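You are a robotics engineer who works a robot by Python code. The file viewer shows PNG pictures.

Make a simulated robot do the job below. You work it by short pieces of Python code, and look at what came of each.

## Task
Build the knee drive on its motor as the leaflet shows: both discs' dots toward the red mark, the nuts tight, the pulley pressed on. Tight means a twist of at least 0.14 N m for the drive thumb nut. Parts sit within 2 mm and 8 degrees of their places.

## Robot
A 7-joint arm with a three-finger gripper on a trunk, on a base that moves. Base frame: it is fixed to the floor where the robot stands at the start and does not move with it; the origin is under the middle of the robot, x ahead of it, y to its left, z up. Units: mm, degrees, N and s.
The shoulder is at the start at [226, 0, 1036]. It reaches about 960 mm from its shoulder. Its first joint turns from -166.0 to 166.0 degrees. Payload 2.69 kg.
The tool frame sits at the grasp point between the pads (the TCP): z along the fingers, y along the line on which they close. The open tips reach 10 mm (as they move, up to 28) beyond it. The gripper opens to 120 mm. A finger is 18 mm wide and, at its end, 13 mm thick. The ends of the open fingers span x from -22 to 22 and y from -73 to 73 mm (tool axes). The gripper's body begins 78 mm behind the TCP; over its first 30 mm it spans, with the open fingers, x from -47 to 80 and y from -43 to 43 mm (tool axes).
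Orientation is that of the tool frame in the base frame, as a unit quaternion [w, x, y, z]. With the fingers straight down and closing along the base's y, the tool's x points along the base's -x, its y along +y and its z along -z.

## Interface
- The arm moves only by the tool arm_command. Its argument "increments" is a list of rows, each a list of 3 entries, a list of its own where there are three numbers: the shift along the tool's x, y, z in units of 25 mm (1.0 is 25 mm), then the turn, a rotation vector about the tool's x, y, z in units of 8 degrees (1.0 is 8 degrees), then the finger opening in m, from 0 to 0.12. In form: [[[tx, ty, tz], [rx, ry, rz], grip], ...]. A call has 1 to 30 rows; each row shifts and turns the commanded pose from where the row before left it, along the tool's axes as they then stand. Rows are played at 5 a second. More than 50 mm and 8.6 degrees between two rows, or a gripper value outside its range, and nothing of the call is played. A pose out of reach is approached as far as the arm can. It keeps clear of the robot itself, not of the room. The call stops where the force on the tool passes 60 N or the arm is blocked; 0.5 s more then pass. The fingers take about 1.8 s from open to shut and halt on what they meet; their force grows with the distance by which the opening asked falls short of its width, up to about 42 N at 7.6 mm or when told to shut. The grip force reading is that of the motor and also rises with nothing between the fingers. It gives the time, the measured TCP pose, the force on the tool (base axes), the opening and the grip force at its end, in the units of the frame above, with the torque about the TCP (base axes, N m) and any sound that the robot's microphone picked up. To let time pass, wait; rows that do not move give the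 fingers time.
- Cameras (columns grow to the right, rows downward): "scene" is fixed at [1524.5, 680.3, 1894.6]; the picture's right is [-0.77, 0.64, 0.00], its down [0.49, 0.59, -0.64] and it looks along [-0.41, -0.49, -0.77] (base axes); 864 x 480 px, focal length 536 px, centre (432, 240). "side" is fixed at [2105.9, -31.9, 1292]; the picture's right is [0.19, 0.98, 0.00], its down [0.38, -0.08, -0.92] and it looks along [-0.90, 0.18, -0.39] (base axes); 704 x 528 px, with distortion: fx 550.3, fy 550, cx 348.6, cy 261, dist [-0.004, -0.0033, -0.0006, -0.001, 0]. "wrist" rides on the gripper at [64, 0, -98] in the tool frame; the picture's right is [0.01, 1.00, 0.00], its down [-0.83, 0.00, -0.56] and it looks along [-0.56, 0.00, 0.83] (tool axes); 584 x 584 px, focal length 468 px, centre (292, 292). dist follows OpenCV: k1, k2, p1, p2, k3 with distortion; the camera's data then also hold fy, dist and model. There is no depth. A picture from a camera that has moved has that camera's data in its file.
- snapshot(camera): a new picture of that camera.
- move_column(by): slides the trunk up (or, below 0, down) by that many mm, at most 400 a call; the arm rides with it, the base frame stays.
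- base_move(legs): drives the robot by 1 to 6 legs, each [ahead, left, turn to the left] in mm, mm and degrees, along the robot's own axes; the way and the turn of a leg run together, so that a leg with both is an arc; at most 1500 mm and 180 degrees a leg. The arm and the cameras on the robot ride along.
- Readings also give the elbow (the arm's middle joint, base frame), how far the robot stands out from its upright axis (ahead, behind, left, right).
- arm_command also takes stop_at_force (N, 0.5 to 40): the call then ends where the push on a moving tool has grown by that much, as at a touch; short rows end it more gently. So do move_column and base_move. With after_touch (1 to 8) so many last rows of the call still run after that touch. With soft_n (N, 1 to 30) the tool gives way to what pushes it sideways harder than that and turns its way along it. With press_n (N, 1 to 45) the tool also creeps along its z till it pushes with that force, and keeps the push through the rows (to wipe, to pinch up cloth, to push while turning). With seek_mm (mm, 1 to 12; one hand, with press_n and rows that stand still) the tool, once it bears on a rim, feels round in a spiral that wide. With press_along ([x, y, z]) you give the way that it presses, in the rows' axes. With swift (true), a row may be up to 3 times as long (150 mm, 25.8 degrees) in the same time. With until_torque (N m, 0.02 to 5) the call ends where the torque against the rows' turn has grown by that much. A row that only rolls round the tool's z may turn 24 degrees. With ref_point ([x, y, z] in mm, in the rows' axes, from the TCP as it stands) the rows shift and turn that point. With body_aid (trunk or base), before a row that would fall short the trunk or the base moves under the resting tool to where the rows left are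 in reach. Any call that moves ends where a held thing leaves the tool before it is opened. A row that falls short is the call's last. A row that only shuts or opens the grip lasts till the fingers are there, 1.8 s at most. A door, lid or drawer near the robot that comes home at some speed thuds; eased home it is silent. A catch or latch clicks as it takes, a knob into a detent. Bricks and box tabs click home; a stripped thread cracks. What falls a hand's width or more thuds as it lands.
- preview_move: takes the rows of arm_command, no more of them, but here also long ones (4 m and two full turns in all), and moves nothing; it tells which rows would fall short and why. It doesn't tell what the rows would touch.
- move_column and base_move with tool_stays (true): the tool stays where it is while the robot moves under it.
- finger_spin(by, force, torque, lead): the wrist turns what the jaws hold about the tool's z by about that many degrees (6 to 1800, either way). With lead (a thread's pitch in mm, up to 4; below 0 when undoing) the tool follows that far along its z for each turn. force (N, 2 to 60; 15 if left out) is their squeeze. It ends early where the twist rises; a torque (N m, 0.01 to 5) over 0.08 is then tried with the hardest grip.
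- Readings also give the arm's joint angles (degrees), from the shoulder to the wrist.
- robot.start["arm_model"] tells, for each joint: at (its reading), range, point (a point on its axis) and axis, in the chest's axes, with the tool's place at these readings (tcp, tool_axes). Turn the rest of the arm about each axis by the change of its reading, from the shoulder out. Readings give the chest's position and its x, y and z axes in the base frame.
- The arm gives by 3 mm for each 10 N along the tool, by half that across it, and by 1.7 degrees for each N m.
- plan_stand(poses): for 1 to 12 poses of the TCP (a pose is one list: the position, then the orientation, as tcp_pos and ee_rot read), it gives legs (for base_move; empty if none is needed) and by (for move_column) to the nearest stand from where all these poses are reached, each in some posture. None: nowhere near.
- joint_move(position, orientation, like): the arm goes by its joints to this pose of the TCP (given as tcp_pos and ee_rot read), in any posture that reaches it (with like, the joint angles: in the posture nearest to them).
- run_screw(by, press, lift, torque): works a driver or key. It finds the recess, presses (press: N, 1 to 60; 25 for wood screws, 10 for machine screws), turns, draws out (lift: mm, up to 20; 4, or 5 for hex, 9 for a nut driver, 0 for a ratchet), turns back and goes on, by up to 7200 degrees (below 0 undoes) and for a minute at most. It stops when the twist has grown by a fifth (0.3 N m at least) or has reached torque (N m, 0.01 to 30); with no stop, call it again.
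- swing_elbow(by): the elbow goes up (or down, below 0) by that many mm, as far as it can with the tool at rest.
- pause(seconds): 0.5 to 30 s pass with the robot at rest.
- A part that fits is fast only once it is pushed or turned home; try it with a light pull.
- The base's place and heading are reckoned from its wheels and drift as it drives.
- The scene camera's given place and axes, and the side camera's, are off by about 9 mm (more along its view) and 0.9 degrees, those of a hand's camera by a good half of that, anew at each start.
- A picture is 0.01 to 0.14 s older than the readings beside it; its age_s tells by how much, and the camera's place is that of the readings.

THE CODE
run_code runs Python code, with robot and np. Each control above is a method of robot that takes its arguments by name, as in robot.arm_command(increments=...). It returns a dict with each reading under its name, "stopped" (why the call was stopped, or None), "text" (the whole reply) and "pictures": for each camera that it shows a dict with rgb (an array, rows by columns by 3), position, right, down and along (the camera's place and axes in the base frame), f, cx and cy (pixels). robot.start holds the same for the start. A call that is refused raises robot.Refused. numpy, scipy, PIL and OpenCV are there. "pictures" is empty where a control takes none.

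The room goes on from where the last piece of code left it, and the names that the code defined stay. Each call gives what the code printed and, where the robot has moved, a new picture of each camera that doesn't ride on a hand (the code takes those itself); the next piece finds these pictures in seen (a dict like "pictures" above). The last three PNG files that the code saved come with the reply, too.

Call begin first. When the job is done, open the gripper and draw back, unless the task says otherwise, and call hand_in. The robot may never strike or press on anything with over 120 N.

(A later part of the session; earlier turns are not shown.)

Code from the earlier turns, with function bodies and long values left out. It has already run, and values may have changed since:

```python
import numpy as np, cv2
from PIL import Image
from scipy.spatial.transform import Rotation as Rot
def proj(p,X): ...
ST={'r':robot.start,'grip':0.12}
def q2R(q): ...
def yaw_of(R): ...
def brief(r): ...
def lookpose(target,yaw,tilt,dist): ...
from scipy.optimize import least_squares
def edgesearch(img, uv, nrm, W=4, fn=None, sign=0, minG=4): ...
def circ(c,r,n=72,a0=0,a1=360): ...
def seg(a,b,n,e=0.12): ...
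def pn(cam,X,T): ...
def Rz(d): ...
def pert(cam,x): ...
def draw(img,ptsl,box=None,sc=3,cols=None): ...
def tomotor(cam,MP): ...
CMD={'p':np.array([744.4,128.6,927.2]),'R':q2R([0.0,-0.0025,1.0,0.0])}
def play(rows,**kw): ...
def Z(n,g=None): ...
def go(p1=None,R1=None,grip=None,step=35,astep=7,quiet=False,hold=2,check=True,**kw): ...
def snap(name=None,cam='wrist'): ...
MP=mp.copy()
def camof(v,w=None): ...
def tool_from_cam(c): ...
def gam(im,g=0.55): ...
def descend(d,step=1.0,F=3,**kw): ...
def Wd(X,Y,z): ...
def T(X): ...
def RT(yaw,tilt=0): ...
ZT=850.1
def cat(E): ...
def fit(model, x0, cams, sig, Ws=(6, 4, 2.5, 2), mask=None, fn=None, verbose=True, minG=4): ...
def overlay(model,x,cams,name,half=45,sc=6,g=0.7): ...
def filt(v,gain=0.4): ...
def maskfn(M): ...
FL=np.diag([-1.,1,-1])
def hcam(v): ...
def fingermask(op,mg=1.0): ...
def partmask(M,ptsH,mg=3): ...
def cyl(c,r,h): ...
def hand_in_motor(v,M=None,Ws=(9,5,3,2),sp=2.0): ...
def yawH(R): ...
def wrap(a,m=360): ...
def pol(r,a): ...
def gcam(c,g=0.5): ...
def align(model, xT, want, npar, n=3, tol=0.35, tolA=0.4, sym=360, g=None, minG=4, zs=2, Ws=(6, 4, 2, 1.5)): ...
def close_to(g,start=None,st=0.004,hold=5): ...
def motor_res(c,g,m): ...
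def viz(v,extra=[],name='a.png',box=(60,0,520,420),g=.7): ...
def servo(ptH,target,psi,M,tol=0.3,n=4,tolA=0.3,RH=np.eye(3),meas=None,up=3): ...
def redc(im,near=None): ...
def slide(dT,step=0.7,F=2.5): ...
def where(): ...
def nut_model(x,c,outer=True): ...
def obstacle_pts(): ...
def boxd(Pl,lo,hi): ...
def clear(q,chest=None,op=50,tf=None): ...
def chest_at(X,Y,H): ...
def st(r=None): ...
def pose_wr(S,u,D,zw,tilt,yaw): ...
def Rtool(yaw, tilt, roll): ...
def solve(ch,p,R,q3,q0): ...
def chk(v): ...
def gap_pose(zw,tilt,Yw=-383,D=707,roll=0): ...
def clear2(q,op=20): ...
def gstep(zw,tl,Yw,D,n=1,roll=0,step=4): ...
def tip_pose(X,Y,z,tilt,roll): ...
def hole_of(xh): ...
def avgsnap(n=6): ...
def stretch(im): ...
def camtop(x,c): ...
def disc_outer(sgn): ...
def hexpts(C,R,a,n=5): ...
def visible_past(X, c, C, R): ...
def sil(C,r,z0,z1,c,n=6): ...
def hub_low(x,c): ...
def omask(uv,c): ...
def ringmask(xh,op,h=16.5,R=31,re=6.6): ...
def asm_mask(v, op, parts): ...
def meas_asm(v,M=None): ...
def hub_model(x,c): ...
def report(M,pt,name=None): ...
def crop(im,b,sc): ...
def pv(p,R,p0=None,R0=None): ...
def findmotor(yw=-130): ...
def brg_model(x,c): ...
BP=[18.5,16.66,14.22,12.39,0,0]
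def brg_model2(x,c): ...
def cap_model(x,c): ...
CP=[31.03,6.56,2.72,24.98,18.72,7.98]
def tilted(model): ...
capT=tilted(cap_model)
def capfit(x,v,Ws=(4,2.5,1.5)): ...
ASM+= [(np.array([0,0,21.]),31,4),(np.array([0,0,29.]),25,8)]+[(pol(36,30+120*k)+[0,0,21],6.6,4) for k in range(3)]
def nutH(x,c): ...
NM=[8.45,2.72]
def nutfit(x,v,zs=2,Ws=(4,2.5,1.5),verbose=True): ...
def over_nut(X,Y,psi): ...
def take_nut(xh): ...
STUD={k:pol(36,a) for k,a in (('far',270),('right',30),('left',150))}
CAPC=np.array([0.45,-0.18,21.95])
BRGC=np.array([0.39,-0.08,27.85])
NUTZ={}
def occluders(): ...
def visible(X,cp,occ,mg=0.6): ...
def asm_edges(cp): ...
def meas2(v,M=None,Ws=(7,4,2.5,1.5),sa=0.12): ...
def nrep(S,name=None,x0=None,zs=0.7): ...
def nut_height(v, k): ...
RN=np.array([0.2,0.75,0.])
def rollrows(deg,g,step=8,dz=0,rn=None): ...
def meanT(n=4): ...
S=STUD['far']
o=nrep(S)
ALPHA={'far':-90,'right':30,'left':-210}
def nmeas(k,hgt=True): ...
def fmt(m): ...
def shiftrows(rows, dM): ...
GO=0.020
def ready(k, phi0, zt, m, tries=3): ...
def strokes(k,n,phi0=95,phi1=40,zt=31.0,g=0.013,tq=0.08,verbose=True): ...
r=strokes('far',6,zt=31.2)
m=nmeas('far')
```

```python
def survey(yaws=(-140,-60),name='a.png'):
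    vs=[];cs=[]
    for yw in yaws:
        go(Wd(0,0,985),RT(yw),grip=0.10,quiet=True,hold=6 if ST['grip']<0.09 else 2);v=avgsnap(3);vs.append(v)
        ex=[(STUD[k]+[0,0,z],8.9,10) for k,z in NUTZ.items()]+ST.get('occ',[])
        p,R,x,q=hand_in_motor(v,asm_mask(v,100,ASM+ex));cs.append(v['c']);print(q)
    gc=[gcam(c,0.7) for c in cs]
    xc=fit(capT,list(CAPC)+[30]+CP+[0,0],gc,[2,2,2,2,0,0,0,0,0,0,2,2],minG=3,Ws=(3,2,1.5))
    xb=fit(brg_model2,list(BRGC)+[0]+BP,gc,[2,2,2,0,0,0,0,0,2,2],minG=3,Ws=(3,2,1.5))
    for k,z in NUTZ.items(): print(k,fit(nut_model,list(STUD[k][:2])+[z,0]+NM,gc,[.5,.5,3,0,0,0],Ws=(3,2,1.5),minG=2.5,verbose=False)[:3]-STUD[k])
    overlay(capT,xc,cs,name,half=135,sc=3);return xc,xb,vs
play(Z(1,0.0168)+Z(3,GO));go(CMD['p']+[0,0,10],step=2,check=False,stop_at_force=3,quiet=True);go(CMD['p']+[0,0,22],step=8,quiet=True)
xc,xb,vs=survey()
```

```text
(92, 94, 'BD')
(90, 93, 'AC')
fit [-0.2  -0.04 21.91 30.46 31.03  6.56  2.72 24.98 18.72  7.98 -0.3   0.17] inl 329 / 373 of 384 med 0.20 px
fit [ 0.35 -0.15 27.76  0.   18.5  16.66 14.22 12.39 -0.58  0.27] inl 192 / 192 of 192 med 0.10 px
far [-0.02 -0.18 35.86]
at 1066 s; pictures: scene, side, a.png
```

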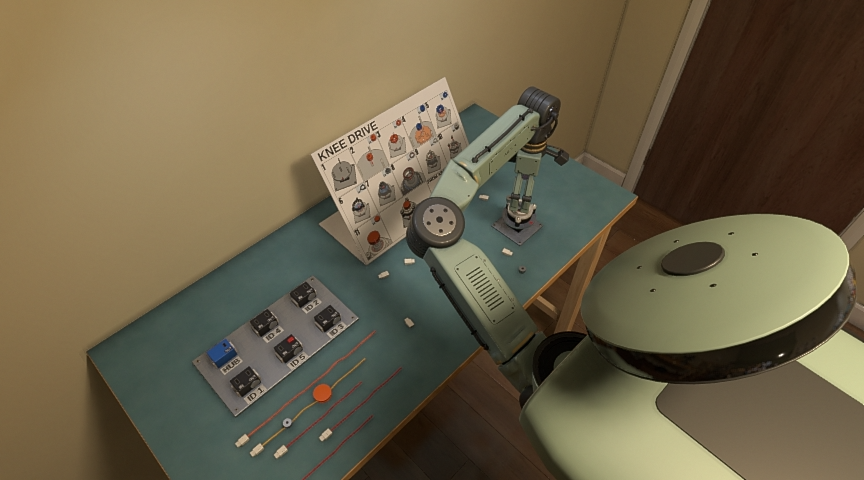

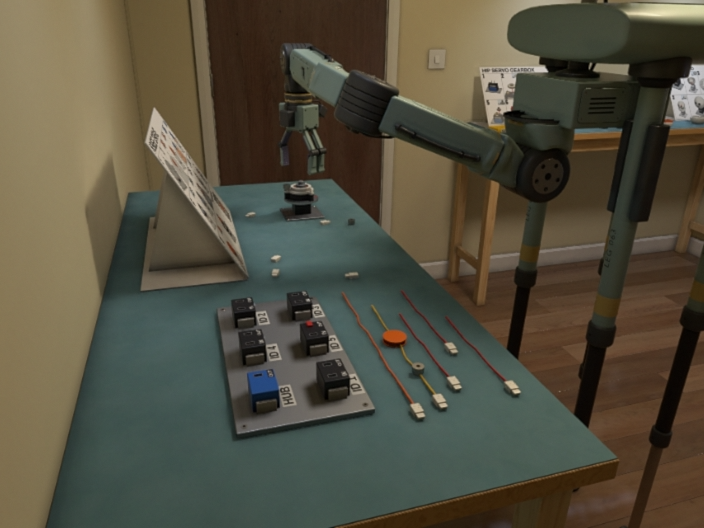

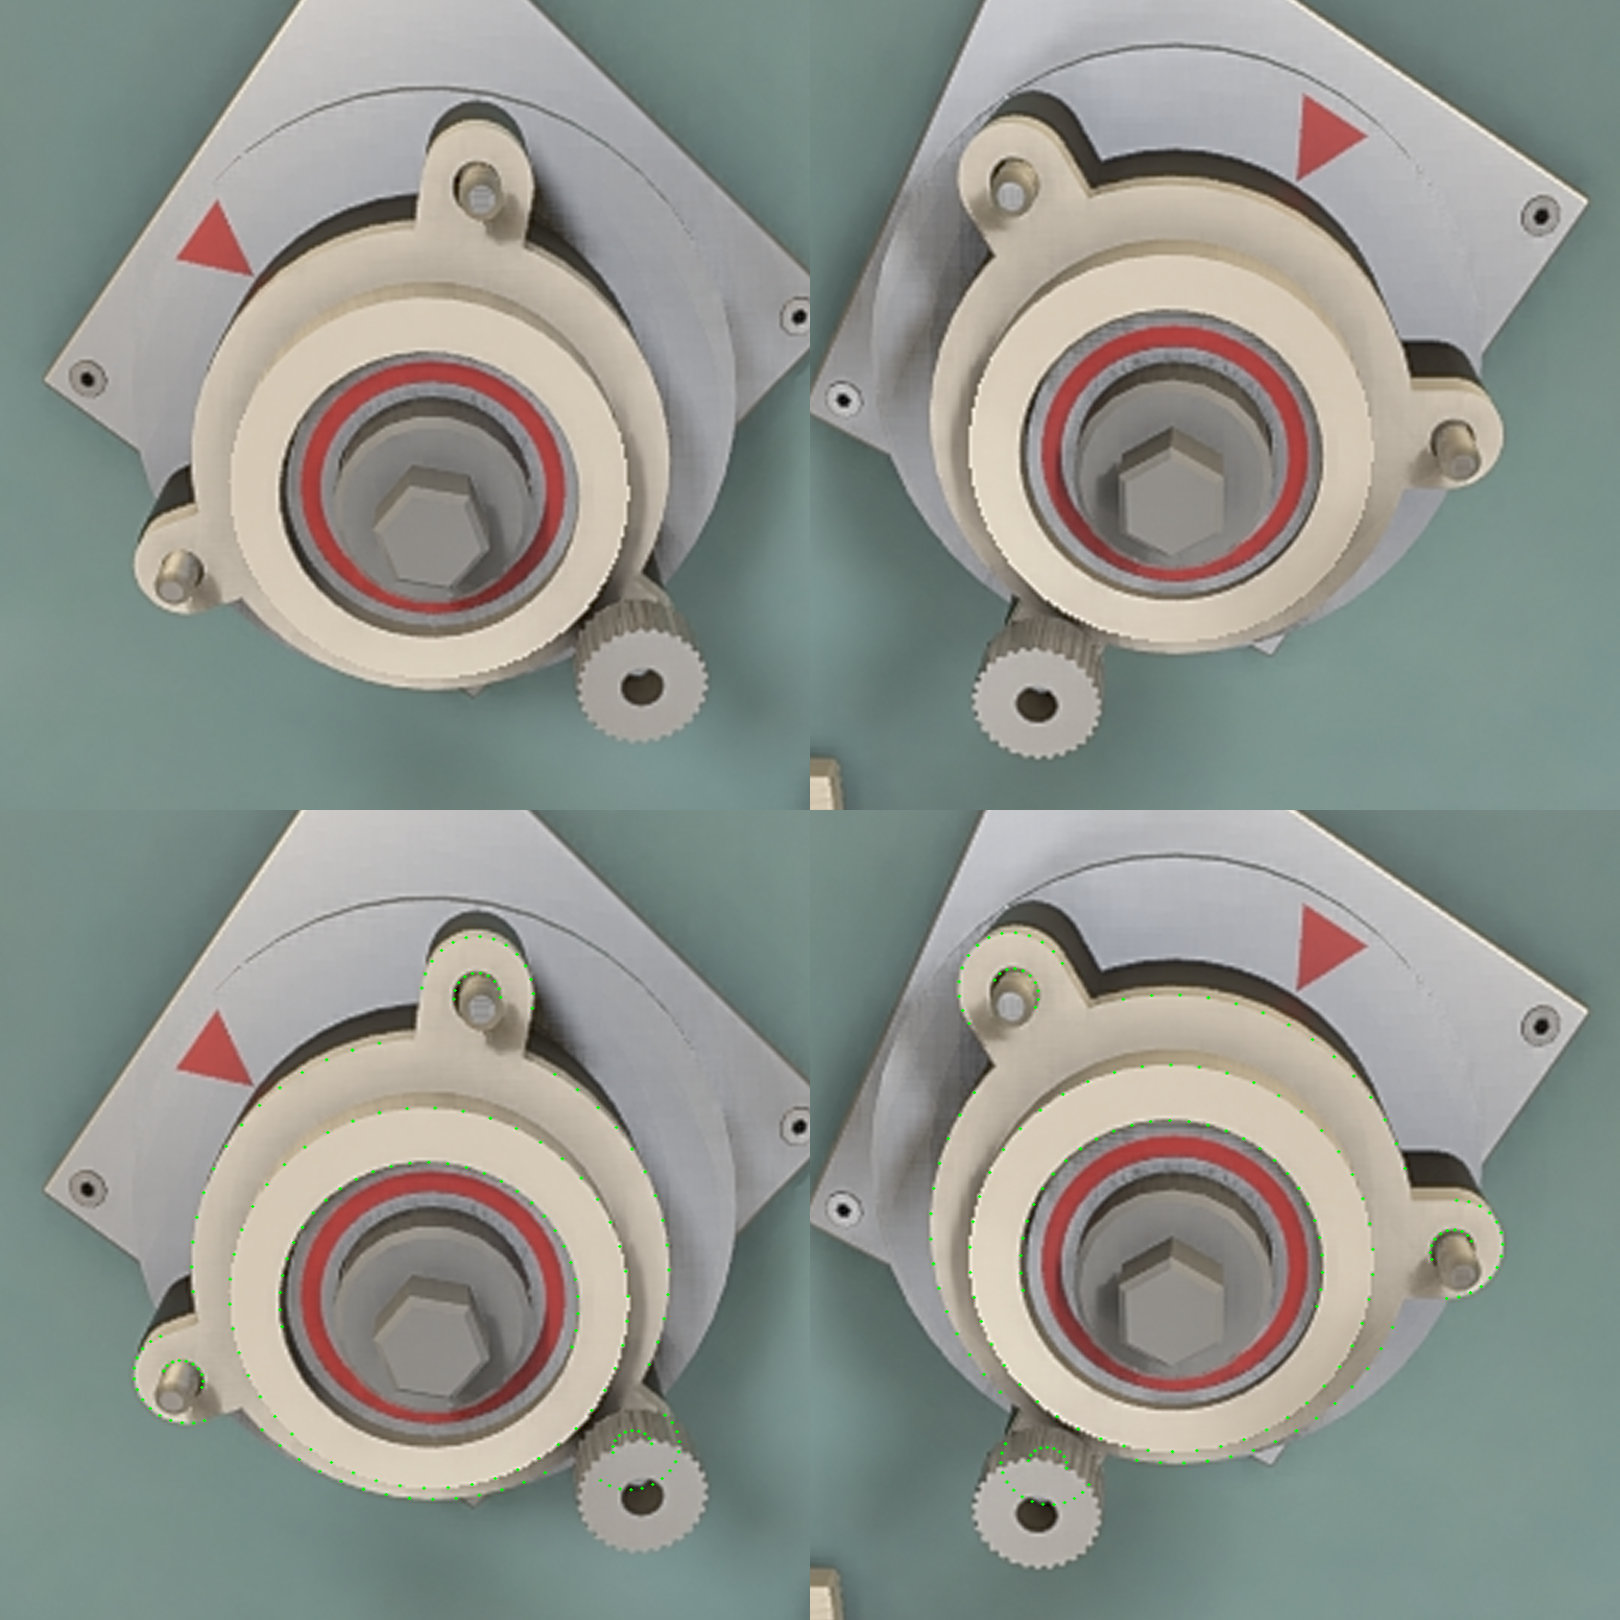

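```python
CAPC=np.array([-0.1,-0.05,21.95]);CAPA=30.3
def asm_edges(cp):
    occ=occluders();o2=[o for i,o in enumerate(occ) if i!=3]
    sq=[(47,47),(-47,47),(-47,-47),(47,-47)]
    E0=[circ([0,0,0],43,70)]+[seg(list(sq[i])+[-38.12],list(sq[(i+1)%4])+[-38.12],20,0.03) for i in range(4)]+[circ(S+[0,0,30],1.5,10) for k,S in STUD.items() if k not in NUTZ]
    E1=[circ(CAPC+[0,0,7.98],24.98,60)]
    for k in range(3):
        an=CAPA+120*k;E1+=[circ(CAPC+pol(36,an),6.56,12,an-90,an+90),circ(CAPC,31.03,12,an+20,an+100)]
    out=[]
    for gi,E in enumerate((E0,E1)):
        X,Tg=cat(E);ok=visible(X,cp,occ+[(CAPC+[0,0,7.9],25,8)]);out.append((X[ok],Tg[ok],np.full(ok.sum(),gi)))
    X2,T2=cat([circ(BRGC,16.66,30),circ(BRGC,14.22,30)]);ok2=visible(X2,cp,o2)
    t=(29.9-X2[:,2])/(cp[2]-X2[:,2]);ok2&=np.linalg.norm(X2[:,:2]+t[:,None]*(cp[:2]-X2[:,:2])-CAPC[:2],axis=1)<18.0
    out.append((X2[ok2],T2[ok2],np.full(ok2.sum(),2)))
    return [np.concatenate([o[i] for o in out]) for i in range(3)]
def meas2(v,M=None,Ws=(7,4,2.5,1.5),sa=0.12):
    c0=tomotor(camof(v),MP);x=np.zeros(11);img=gam(v['rgb'],.7)
    MM=fingermask(v['r']['opening'],2)
    if M is not None: MM=MM|M
    X,Tg,gi=asm_edges(c0['position']);mk=maskfn(MM)
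    def XX(y):
        P=X.copy();P[gi==1]=P[gi==1]@Rz(y[8]).T+[y[6],y[7],0];P[gi==2]+=[y[9],y[10],0];return P
    for W in Ws:
        c=pert(c0,x[:6]);uv,n=pn(c,XX(x),Tg);d,b,ok=edgesearch(img,uv,n,W,minG=3);ok&=mk(uv)&(uv[:,1]<520);q=uv+d[:,None]*n
        so=least_squares(lambda y:np.concatenate([((proj(pert(c0,y[:6]),XX(y))-q)*n).sum(1)[ok]/0.5,y[:3]/2,y[3:6]/sa,y[6:]/0.3]),x,loss='cauchy',f_scale=max(1.0,W/2));x=so.x
    c=pert(c0,x[:6]);p,R=tool_from_cam(c);v['c']=c;v['m']={'X':XX(x),'ok':ok};e=so.fun[:-11]*0.5
    return p,R@FL,x,(int((np.abs(e)<0.8).sum()),len(e),round(float(np.median(np.abs(e))),2))
def goto_nut(k,phi,zt,op=0.024):
    psi=phi-90+ALPHA[k];S=STUD[k];off=Rz(psi)@np.array([-RN[0],RN[1],0]);P=S-off
    cy=yaw_of(CMD['R'])-MP[3];cy=(cy-5)%360-355   # -355..5
    z=max(CMD['p'][2],985)
    go(np.array([*CMD['p'][:2],z]),quiet=True)
    if abs(psi-cy)>150: go(Wd(P[0],P[1],985),RT((psi+cy)/2),quiet=True)
    go(Wd(P[0],P[1],985),RT(psi),grip=op,quiet=True,hold=7 if abs(ST['grip']-op)>0.02 else 2);v=snap();filt(v,.4)
    go(Wd(P[0],P[1],MP[2]+28+44),RT(psi),quiet=True,step=6,stop_at_force=3)
    pt=np.array([-RN[0],RN[1],-28.])
    servo(pt,S+[0,0,max(NUTZ[k]+2,37.5)],psi,None,meas=meas2,n=3,tol=0.5,tolA=0.5)
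    m=nmeas(k);r=descend(m['e'][2]-zt,0.8,3);play(Z(3,GO));m=nmeas(k);print(fmt(m),r['stopped']);return m
NUTZ['far']=35.86
m=goto_nut('far',95,31.5)
r=strokes('far',10,zt=31.5);m=nmeas('far');print(fmt(m))
```

```text
0 err [ 1.06 -1.27  7.05] ang [-0.16 -0.04 -0.05] (195, 199, 0.1) F [0.5, -0.7, 0.1]
1 err [ 0.25 -0.37  0.02] ang [-0.13 -0.06 -0.02] (196, 199, 0.12) F [-0.5, 0.7, -0.8]
e [ 0.11 -0.36] tips 30.92 phi 95.0 nut 35.89 q (193, 196, 0.14) None
e [-0.   -0.41] tips 31.90 phi 95.0 nut 35.98 q (193, 195, 0.12) | op 15.4 9.4 15.2 F [0.2, 0.2, -0.1] T [0.0, 0.03, 0.03] turn 441 None
e [-0.15 -0.12] tips 31.88 phi 95.2 nut 35.77 q (195, 197, 0.12) | op 16.1 11.7 16.1 F [-0.4, 1.6, 0.4] T [0.03, 0.0, -0.02] turn 496 None
e [ 0.46 -0.25] tips 31.86 phi 94.9 nut 35.64 q (193, 196, 0.12) | op 14.9 10.4 14.9 F [0.1, 1.7, 0.1] T [-0.01, -0.01, 0.01] turn 551 None
e [-0.5   0.23] tips 31.36 phi 95.3 nut 35.67 q (193, 195, 0.12) | op 16.3 14.4 16.3 F [0.2, 1.6, -0.7] T [0.0, 0.0, 0.04] turn 606 None
e [ 0.22 -0.22] tips 31.55 phi 94.9 nut 35.42 q (192, 195, 0.13) | op 15.4 10.3 15.1 F [-0.1, 1.1, -0.6] T [0.0, -0.03, 0.0] turn 661 None
e [-0.33 -0.05] tips 31.18 phi 95.4 nut 35.41 q (195, 197, 0.12) | op 16.0 12.1 16.0 F [-0.4, -0.8, 0.4] T [0.01, 0.01, 0.0] turn 717 None
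e [0.3 0.4] tips 31.75 phi 95.1 nut 35.26 q (194, 197, 0.13) | op 15.1 6.7 15.1 F [-2.5, 2.2, 0.3] T [0.07, 0.05, 0.01] turn 772 None
e [-0.07  0.34] tips 31.46 phi 95.2 nut 33.99 q (192, 195, 0.13) | op 16.0 11.8 16.0 F [0.0, 1.0, 0.1] T [0.03, 0.04, 0.0] turn 828 None
e [-0.75  0.33] tips 31.05 phi 95.1 nut 34.96 q (193, 196, 0.12) | op 15.3 7.9 15.3 F [0.9, 0.3, 0.3] T [-0.01, -0.04, 0.04] turn 883 None
e [-0.29  0.43] tips 31.61 phi 95.1 nut 34.95 q (195, 197, 0.13) | op 16.1 11.9 16.1 F [-0.2, -0.3, 0.2] T [0.01, 0.0, 0.0] turn 938 None
e [0.08 0.34] tips 31.00 phi 40.1 nut 34.68 q (195, 205, 0.17)
at 1144 s; pictures: scene, side
```

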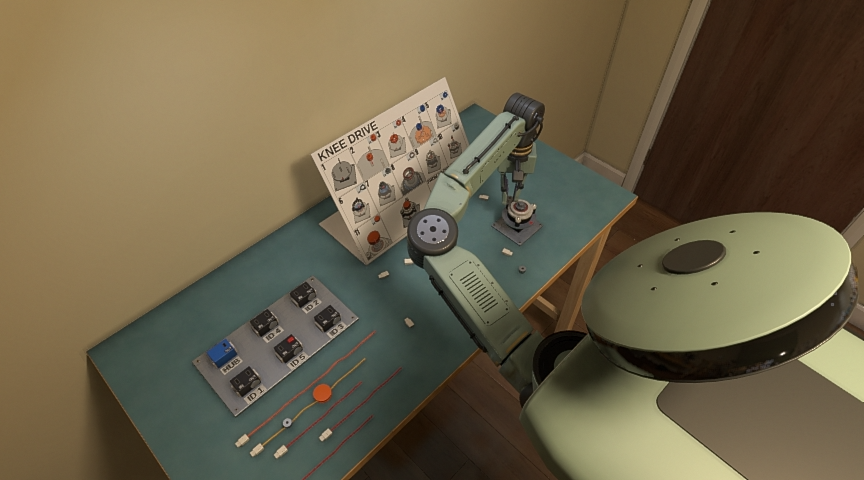

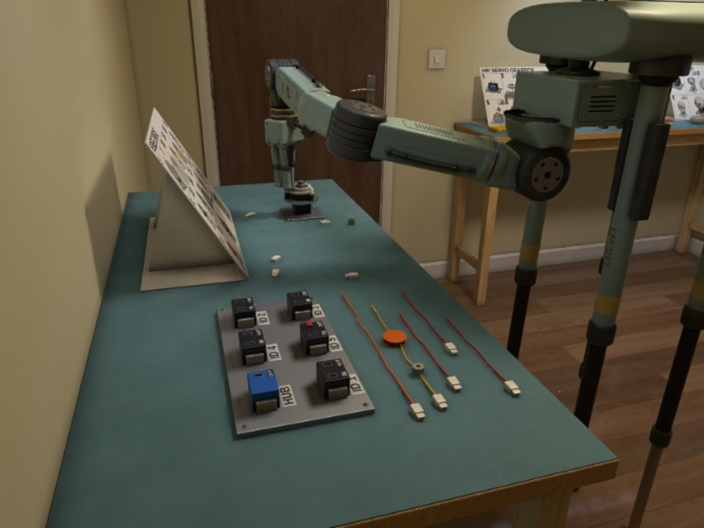

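```python
r=strokes('far',12,zt=31.0);m=nmeas('far');print(fmt(m));viz(m['v'])
```

```text
e [-0.1 -0.2] tips 31.08 phi 95.2 nut 33.81 q (190, 194, 0.12) | op 15.6 7.8 15.1 F [0.1, 0.6, -0.1] T [0.04, -0.03, 0.0] turn 993 None
e [0.04 0.07] tips 31.36 phi 95.3 nut 34.71 q (192, 195, 0.12) | op 16.1 12.0 16.1 F [-1.8, 1.8, 0.6] T [0.03, 0.02, 0.05] turn 1049 None
e [-0.46 -0.16] tips 30.73 phi 95.2 nut 34.51 q (194, 195, 0.14) | op 15.7 7.6 15.4 F [0.7, -1.2, -0.9] T [0.05, 0.0, 0.01] turn 1104 None
e [ 0.18 -0.06] tips 30.67 phi 95.2 nut 33.85 q (192, 194, 0.14) | op 15.9 12.0 15.9 F [0.2, 2.0, -0.3] T [0.01, 0.03, 0.01] turn 1160 None
e [-0.21 -0.01] tips 30.98 phi 95.1 nut 34.16 q (193, 196, 0.11) | op 15.5 7.7 15.4 F [0.4, -0.5, 0.2] T [0.03, -0.01, 0.01] turn 1214 None
e [-0.11 -0.48] tips 30.88 phi 95.0 nut 34.13 q (193, 195, 0.12) | op 15.9 11.9 15.9 F [-0.2, 2.9, 0.7] T [0.05, 0.03, 0.01] turn 1270 None
e [-0.5  -0.21] tips 30.96 phi 94.9 nut 33.91 q (194, 197, 0.12) | op 15.3 7.0 15.3 F [-0.4, 0.9, 0.2] T [0.01, -0.02, 0.04] turn 1324 None
e [-0.22  0.07] tips 31.04 phi 95.3 nut 33.91 q (192, 195, 0.12) | op 16.2 11.8 16.2 F [0.0, 1.0, -0.2] T [0.03, 0.04, 0.02] turn 1379 None
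e [0.25 0.4 ] tips 30.97 phi 95.0 nut 32.90 q (191, 195, 0.12) | op 15.4 7.2 15.6 F [-0.3, 0.1, 0.9] T [0.02, -0.01, 0.06] turn 1434 None
e [ 0.36 -0.39] tips 31.01 phi 95.3 nut 33.77 q (191, 194, 0.13) | op 15.4 8.8 15.4 F [-1.1, -0.2, 0.1] T [0.0, 0.03, 0.05] turn 1453 stopped in row 4: the torque grew by the amount asked; the commanded p
e [0.06 0.71] tips 31.16 phi 76.0 nut 33.80 q (195, 196, 0.12)
at 1211 s; pictures: scene, side, a.png
```

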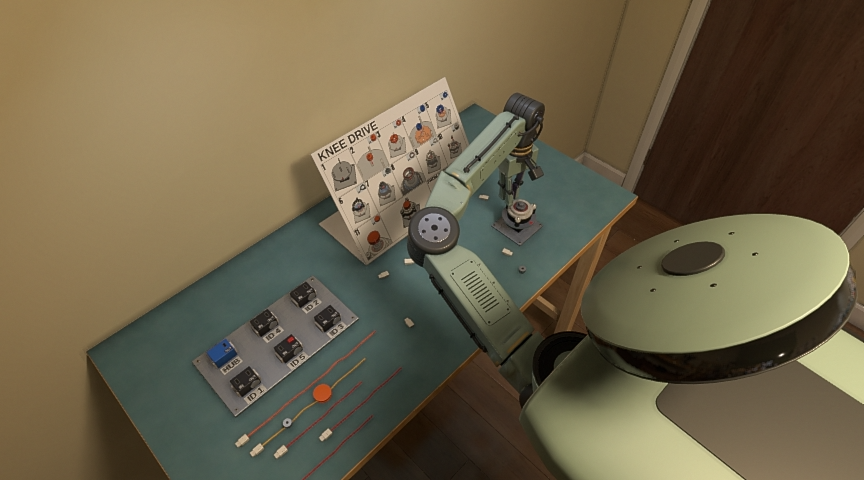

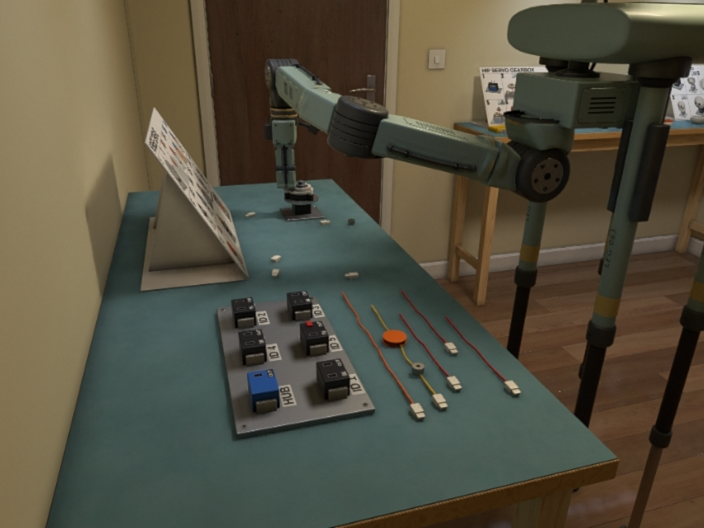

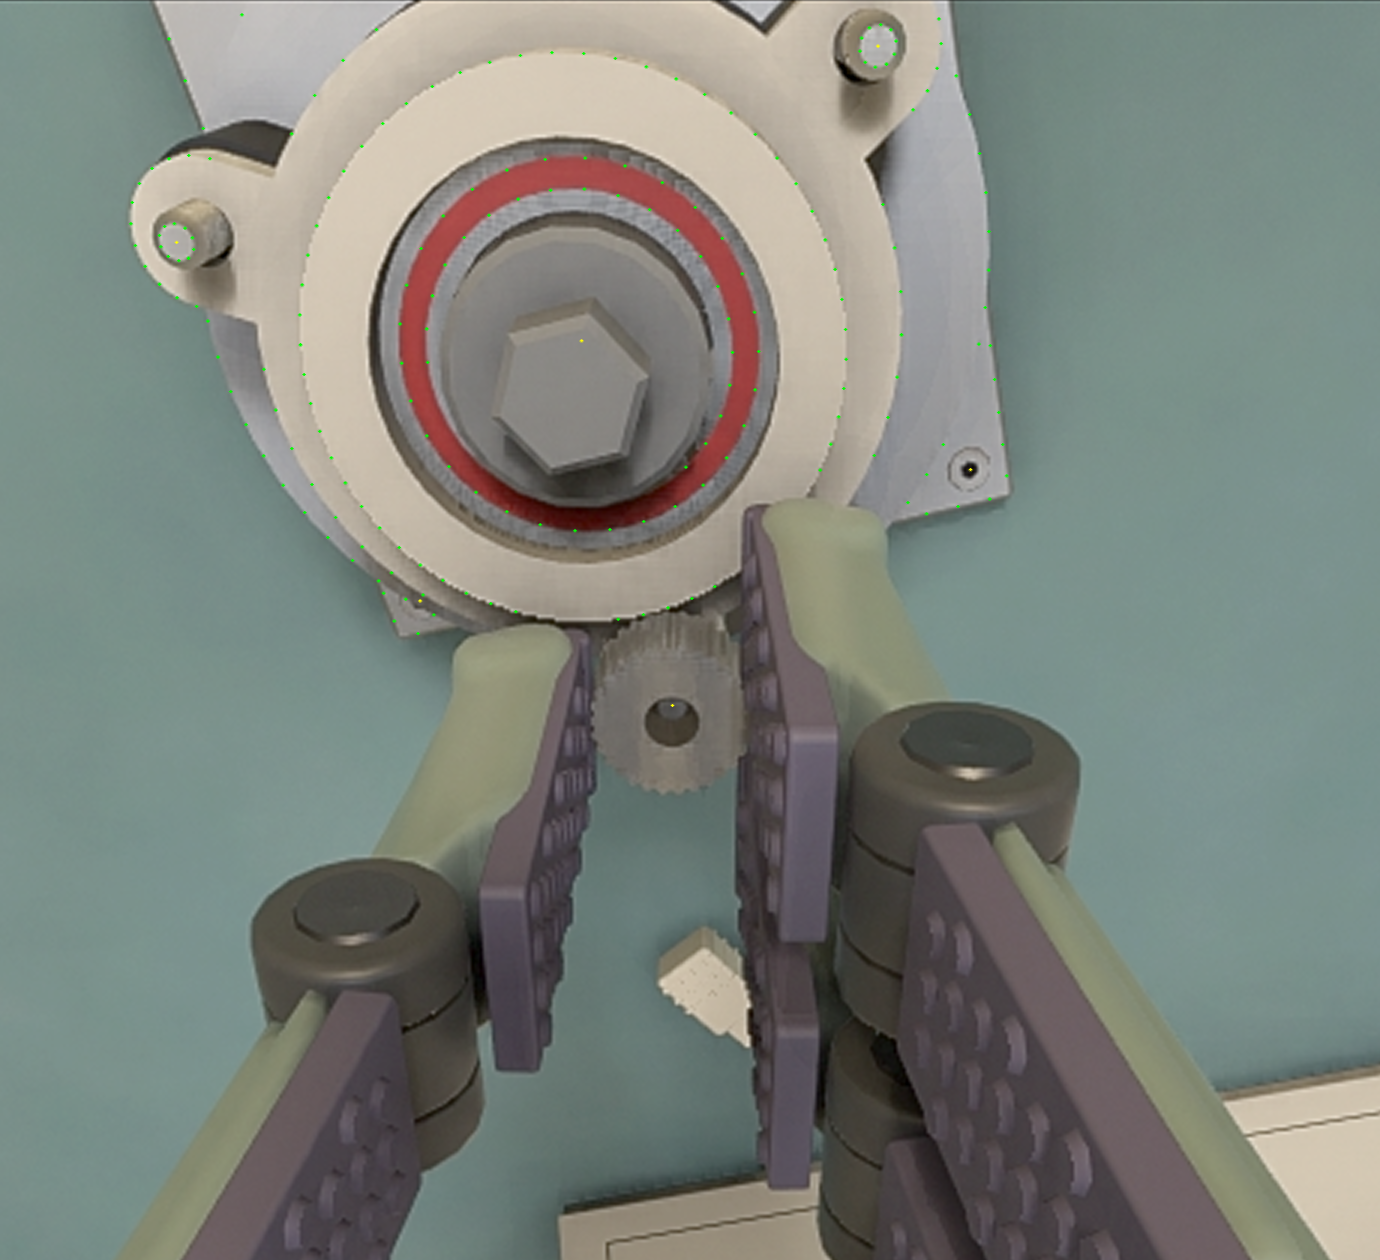

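```python
print(meanT(8))
for i in range(4):
    r=play(rollrows(7,0.013,4));print('yaw %.1f'%(yaw_of(q2R(r['ee_rot']))-MP[3]),meanT(6),r['opening'],r['grip_force'])
m=nmeas('far');print(fmt(m))
```

```text
[ 0.04 -0.09  0.1   0.02 -0.    0.02]
yaw -110.8 [ 0.08  0.6  -0.15  0.02  0.    0.04] 15.4 12.4
yaw -117.6 [ 0.1   0.27 -0.05  0.01  0.01  0.04] 16.2 12.1
yaw -124.8 [ 2.35  1.77  0.07  0.05 -0.05  0.01] 16.2 12.5
yaw -131.9 [-0.48 -0.13  0.18  0.01 -0.   -0.03] 15.4 12.3
e [0.1  0.27] tips 31.03 phi 48.2 nut 33.68 q (167, 200, 0.22)
at 1223 s; pictures: scene, side
```

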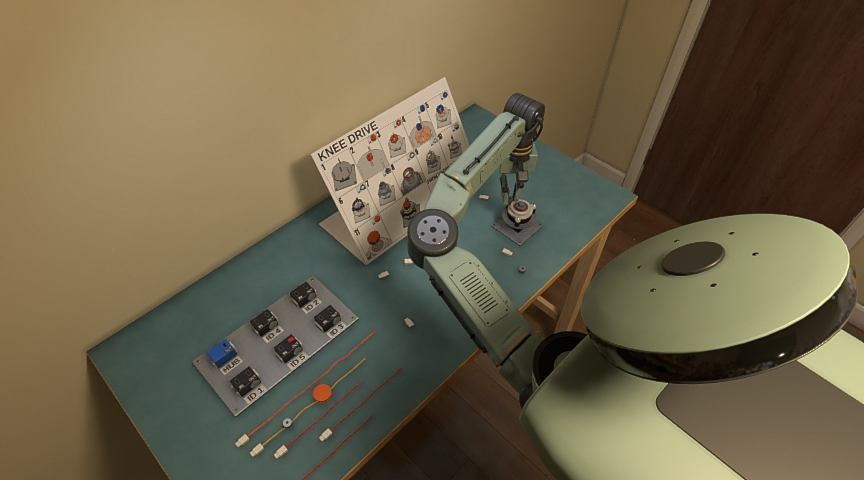

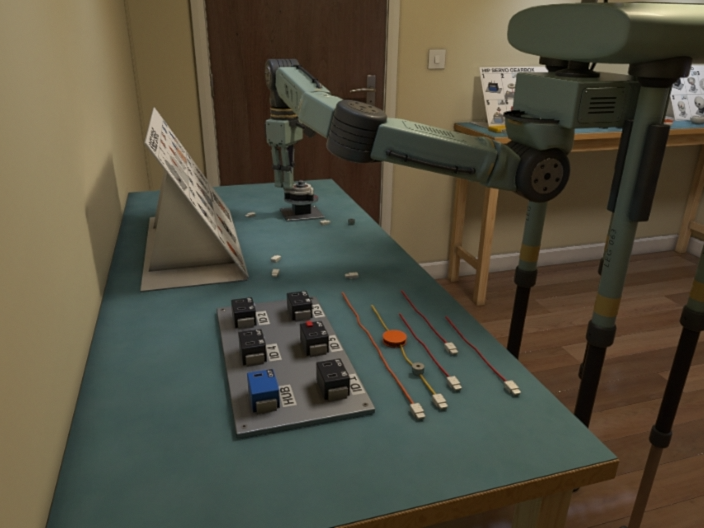

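```python
def leave():
    play(Z(1,max(0.0168,ST['grip']))+Z(3,0.021));go(CMD['p']+[0,0,10],step=2,check=False,stop_at_force=3,quiet=True);go(CMD['p']+[0,0,22],step=8,quiet=True)
def lowlook(tgt,yw,tilt=38,dist=190,name='a.png',half=70):
    p_,R_=lookpose(Wd(tgt[0],tgt[1],MP[2]+tgt[2]),yw+MP[3],tilt,dist);print(T(p_))
    go(np.array([p_[0],p_[1],1000.]),RT(yw),quiet=True,grip=0.09,hold=5 if ST['grip']<0.08 else 0);go(p_+[0,0,35],R_,quiet=True);go(p_,R_,quiet=True,step=10,stop_at_force=5);v=avgsnap(5)
    Image.fromarray(np.rot90(draw(gam(v['rgb'],.7),[],(292-half,292-half,292+half,292+half),1200//(2*half)),2)).save(name);return v
leave()
v=lowlook([0,-36,26],-185,40,185)
```

```text
[ 65.18 -41.7  938.27]
at 1234 s; pictures: scene, side, a.png
```

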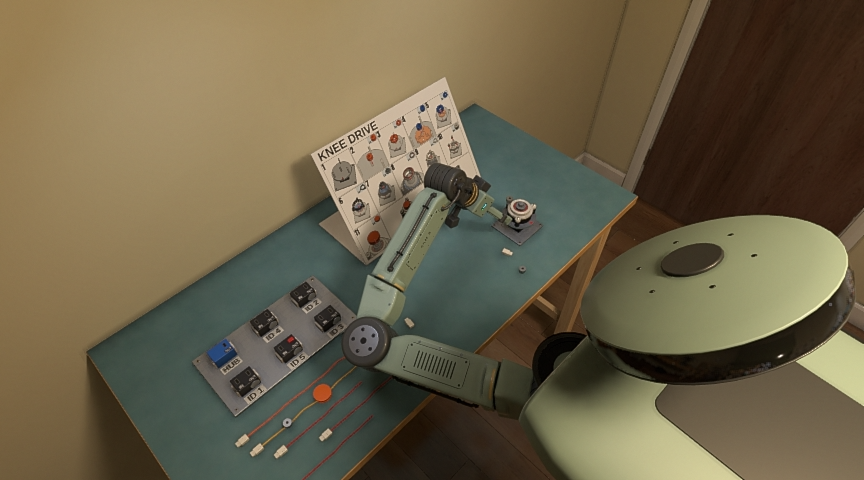

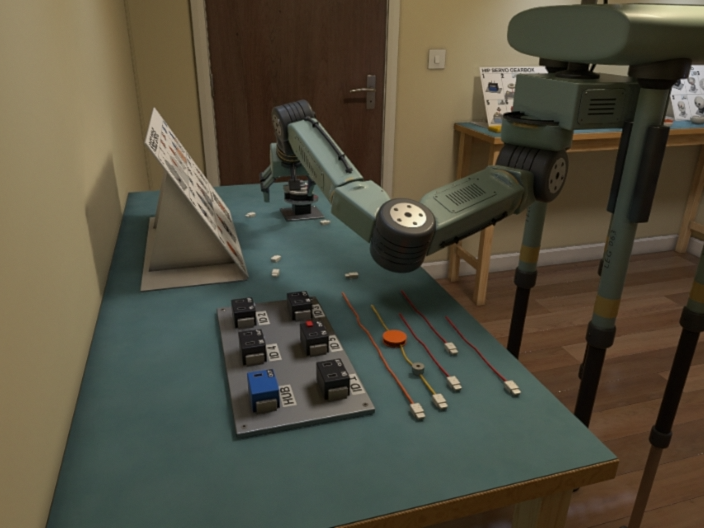

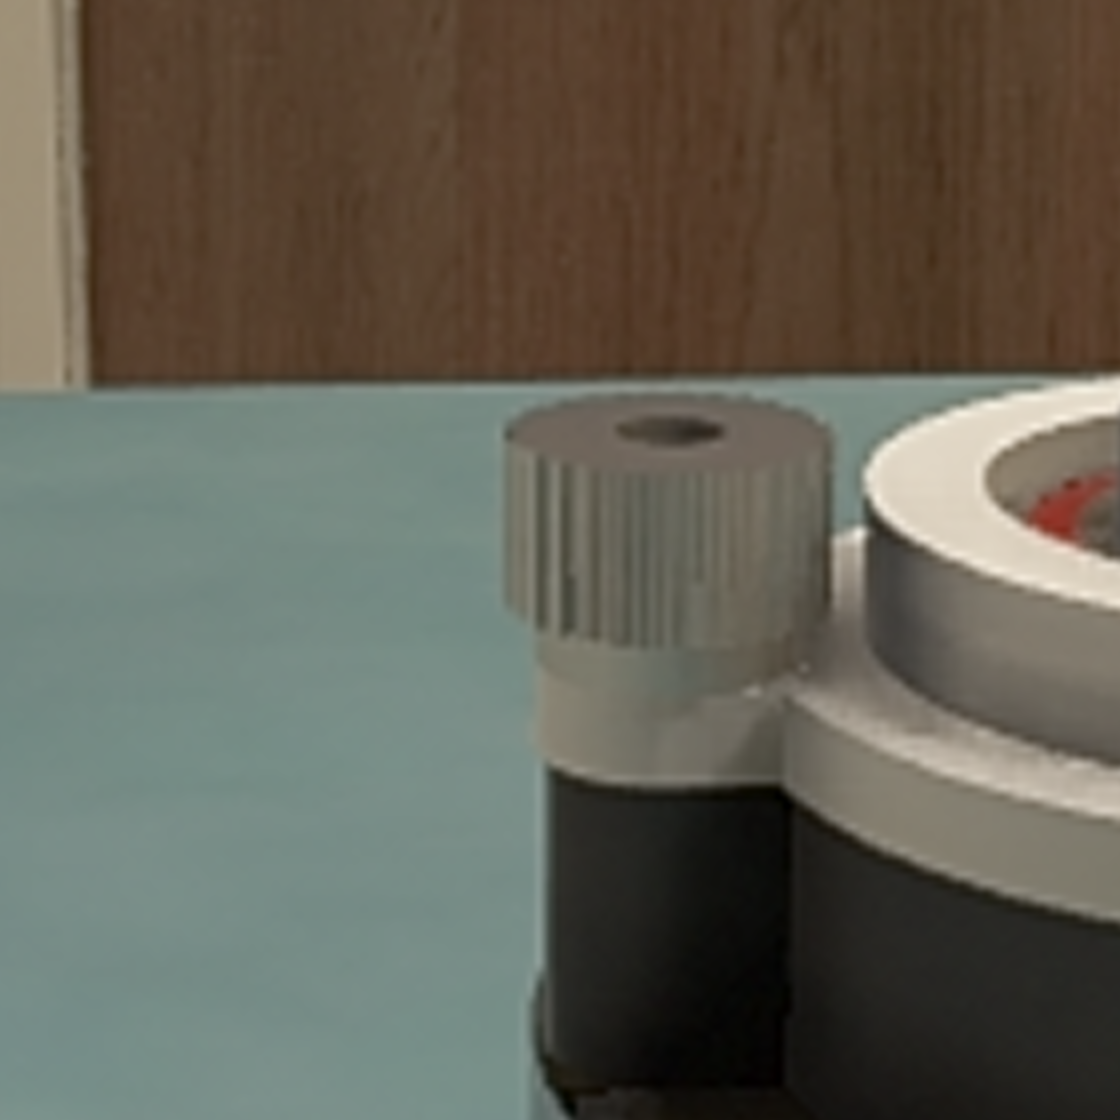

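```python
print(T(ST['r']['elbow']))
go(CMD['p']+[0,0,45],quiet=True,step=10);go(Wd(70,-20,1005),RT(-185),quiet=True);print(T(ST['r']['elbow']),ST['r']['joint angles'])
go(Wd(100,60,1000),RT(-120),quiet=True);print(T(ST['r']['elbow']),ST['r']['joint angles'])
```

```text
[530.91  57.68 979.3 ]
[ 413.46   38.28 1143.2 ] [-11.6, 105.9, 74.6, 91.2, -106.5, -104.4, 9.0]
[ 454.26   56.38 1174.9 ] [-19.4, 111.3, 74.2, 108.4, -115.4, -97.4, -65.5]
at 1239 s; pictures: scene, side
```

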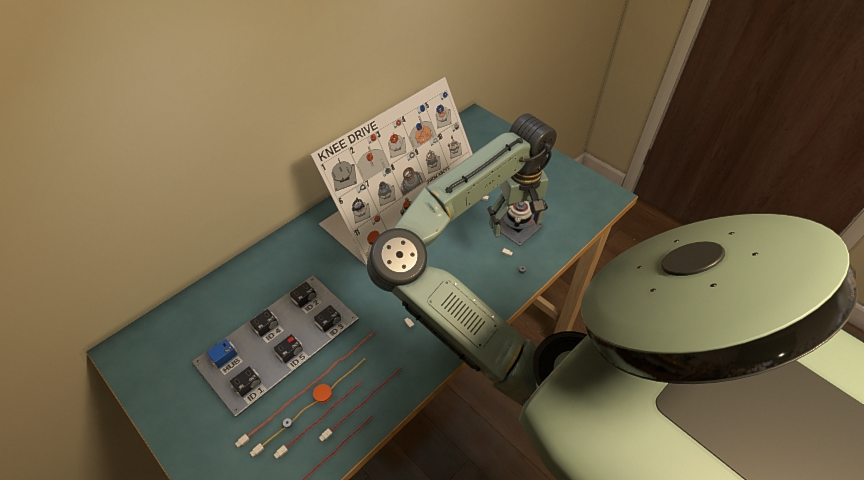

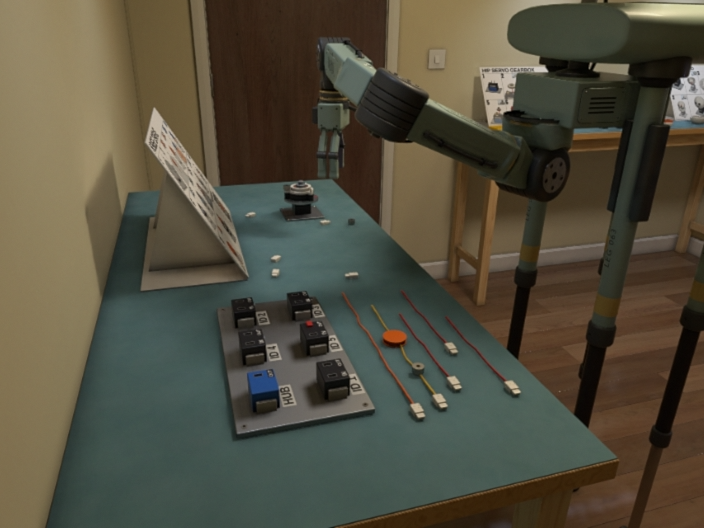

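```python
NUTZ['far']=33.7
def over_nut(X,Y,psi):
    go(Wd(X,Y,925),RT(psi),grip=0.032,quiet=True,hold=7);v=snap();filt(v,.4)
    go(Wd(X,Y,894),RT(psi),quiet=True,step=8);v=snap();filt(v,.3)
    xh,v=align(nut_model,[X,Y,ZT+11.3,0]+NM,(-0.1,0.7,0),2,sym=0,g=.6,minG=2.5,tol=0.5,zs=0.3,Ws=(7,4,2,1.5))
    overlay(nut_model,xh,[hcam(v)],'a.png',half=70,sc=5);brief(ST['r']);return xh
xh=over_nut(105.5,100.3,-100)
```

```text
in hand [ -0.74  -0.69 -33.8   99.92] e [-0.64 -1.39] 0
in hand [ -0.23   0.3  -33.59  99.93] e [-0.13 -0.4 ] 0
t 1244.1 p [845.7, 240.4, 894.8] yaw -97.3 z [-0.001, 0.004, -1.0] F [-0.3, -0.4, -0.3] T [0.02, -0.02, 0.0] open 31.6 gf 0.0 stop None
    ['mean force: [-0.35, -0.58, -0.41]', "joints allow a turn about the tool's z of: [270.0, -80.0]"]
at 1244 s; pictures: scene, side, a.png
```

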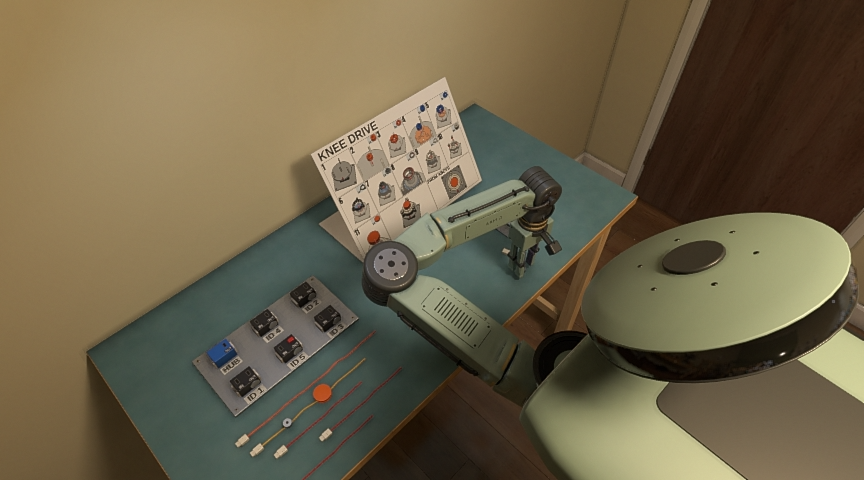

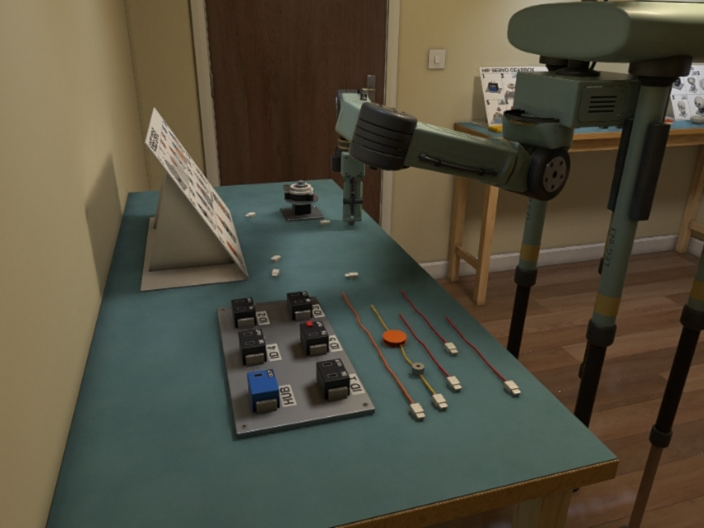

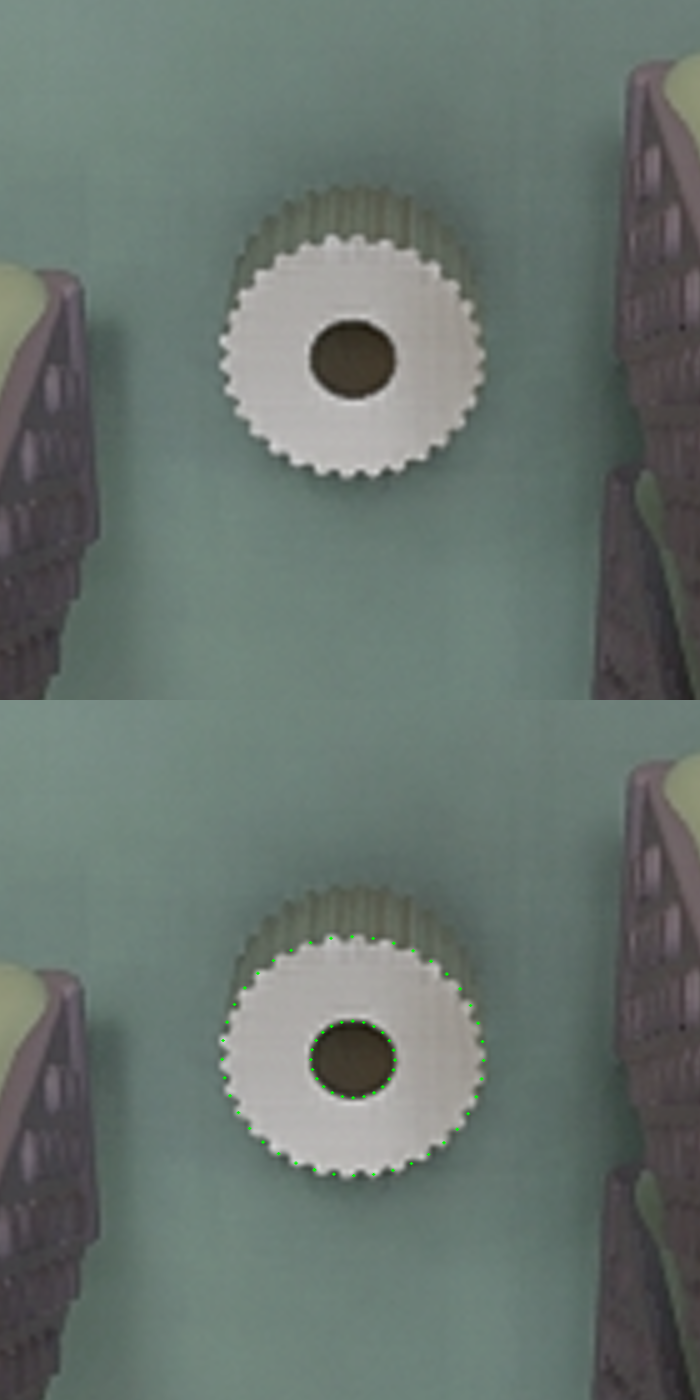

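```python
def take_nut(xh,top=-23.1):
    d=-xh[2]+top
    r=descend(d,1.2,3);play(Z(2,0.032));x=np.array(xh);x[2]+=d;v=snap();x=nutfit(x,v,0.3)
    close_to(0.011,st=0.003);v=snap();x=nutfit([0,0.7,x[2],0],v,0.2)
    go(CMD['p']+[0,0,10],step=2,check=False,stop_at_force=4,quiet=True);go(CMD['p']+[0,0,30],step=10,quiet=True)
    v=avgsnap(3);x=nutfit(x,v,0.2);overlay(nut_model,x,[hcam(v)],'b.png',half=70,sc=5);brief(ST['r']);ST['xn']=x;return x
def over_stud(k,psi):
    S=STUD[k];xn=ST['xn']
    go(Wd(S[0],S[1],988),RT(psi),quiet=True);v=snap();filt(v,.4)
    MN=partmask(fingermask(ST['r']['opening'],2),cyl(xn[:3],8.9,12));pt=np.array(xn[:3])-[0,0,11.8]
    go(Wd(S[0],S[1],967),RT(psi),step=4,check=False,stop_at_force=3,quiet=True)
    v,p,R=servo(pt,S+[0,0,32.5],psi,MN,meas=meas2,n=5,tol=0.35,tolA=0.45);viz(v)
xn=take_nut(xh)
go(Wd(105,100,990),RT(-100),quiet=True);over_stud('right',-100)
```

```text
fit [ -0.31   0.51 -23.16  99.93   8.45   2.72] inl 57 / 64 of 64 med 0.26 px
t 1249.5 p [845.7, 241.9, 882.7] yaw -97.2 z [0.004, -0.002, -1.0] F [-0.4, 0.4, 0.6] T [-0.02, -0.01, -0.02] open 15.1 gf 17.5 stop None
    ['mean force: [0.05, 0.02, -0.11]', "joints allow a turn about the tool's z of: [270.0, -80.0]"]
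fit [  0.95   0.78 -23.11   0.     8.45   2.72] inl 42 / 48 of 64 med 0.25 px
fit [  0.92   0.83 -23.09   0.     8.45   2.72] inl 42 / 48 of 64 med 0.29 px
t 1252.3 p [844.9, 240.1, 923.1] yaw -97.2 z [0.004, -0.002, -1.0] F [0.0, 0.1, -0.6] T [0.03, 0.02, -0.04] open 15.1 gf 17.5 stop None
    ['mean force: [-0.26, -0.23, -0.24]', "joints allow a turn about the tool's z of: [270.0, -80.0]"]
0 err [ 2.4  -1.88  5.11] ang [-1.4   0.48  0.14] (140, 150, 0.18) F [-0.2, 0.4, -1.1]
1 err [-0.53  0.68  0.71] ang [0.44 0.02 0.07] (124, 133, 0.2) F [-0.3, -0.4, -0.2]
2 err [-0.14  0.26  0.1 ] ang [ 0.07 -0.28  0.08] (122, 133, 0.18) F [1.2, 0.0, 0.4]
at 1260 s; pictures: scene, side, b.png, a.png
```

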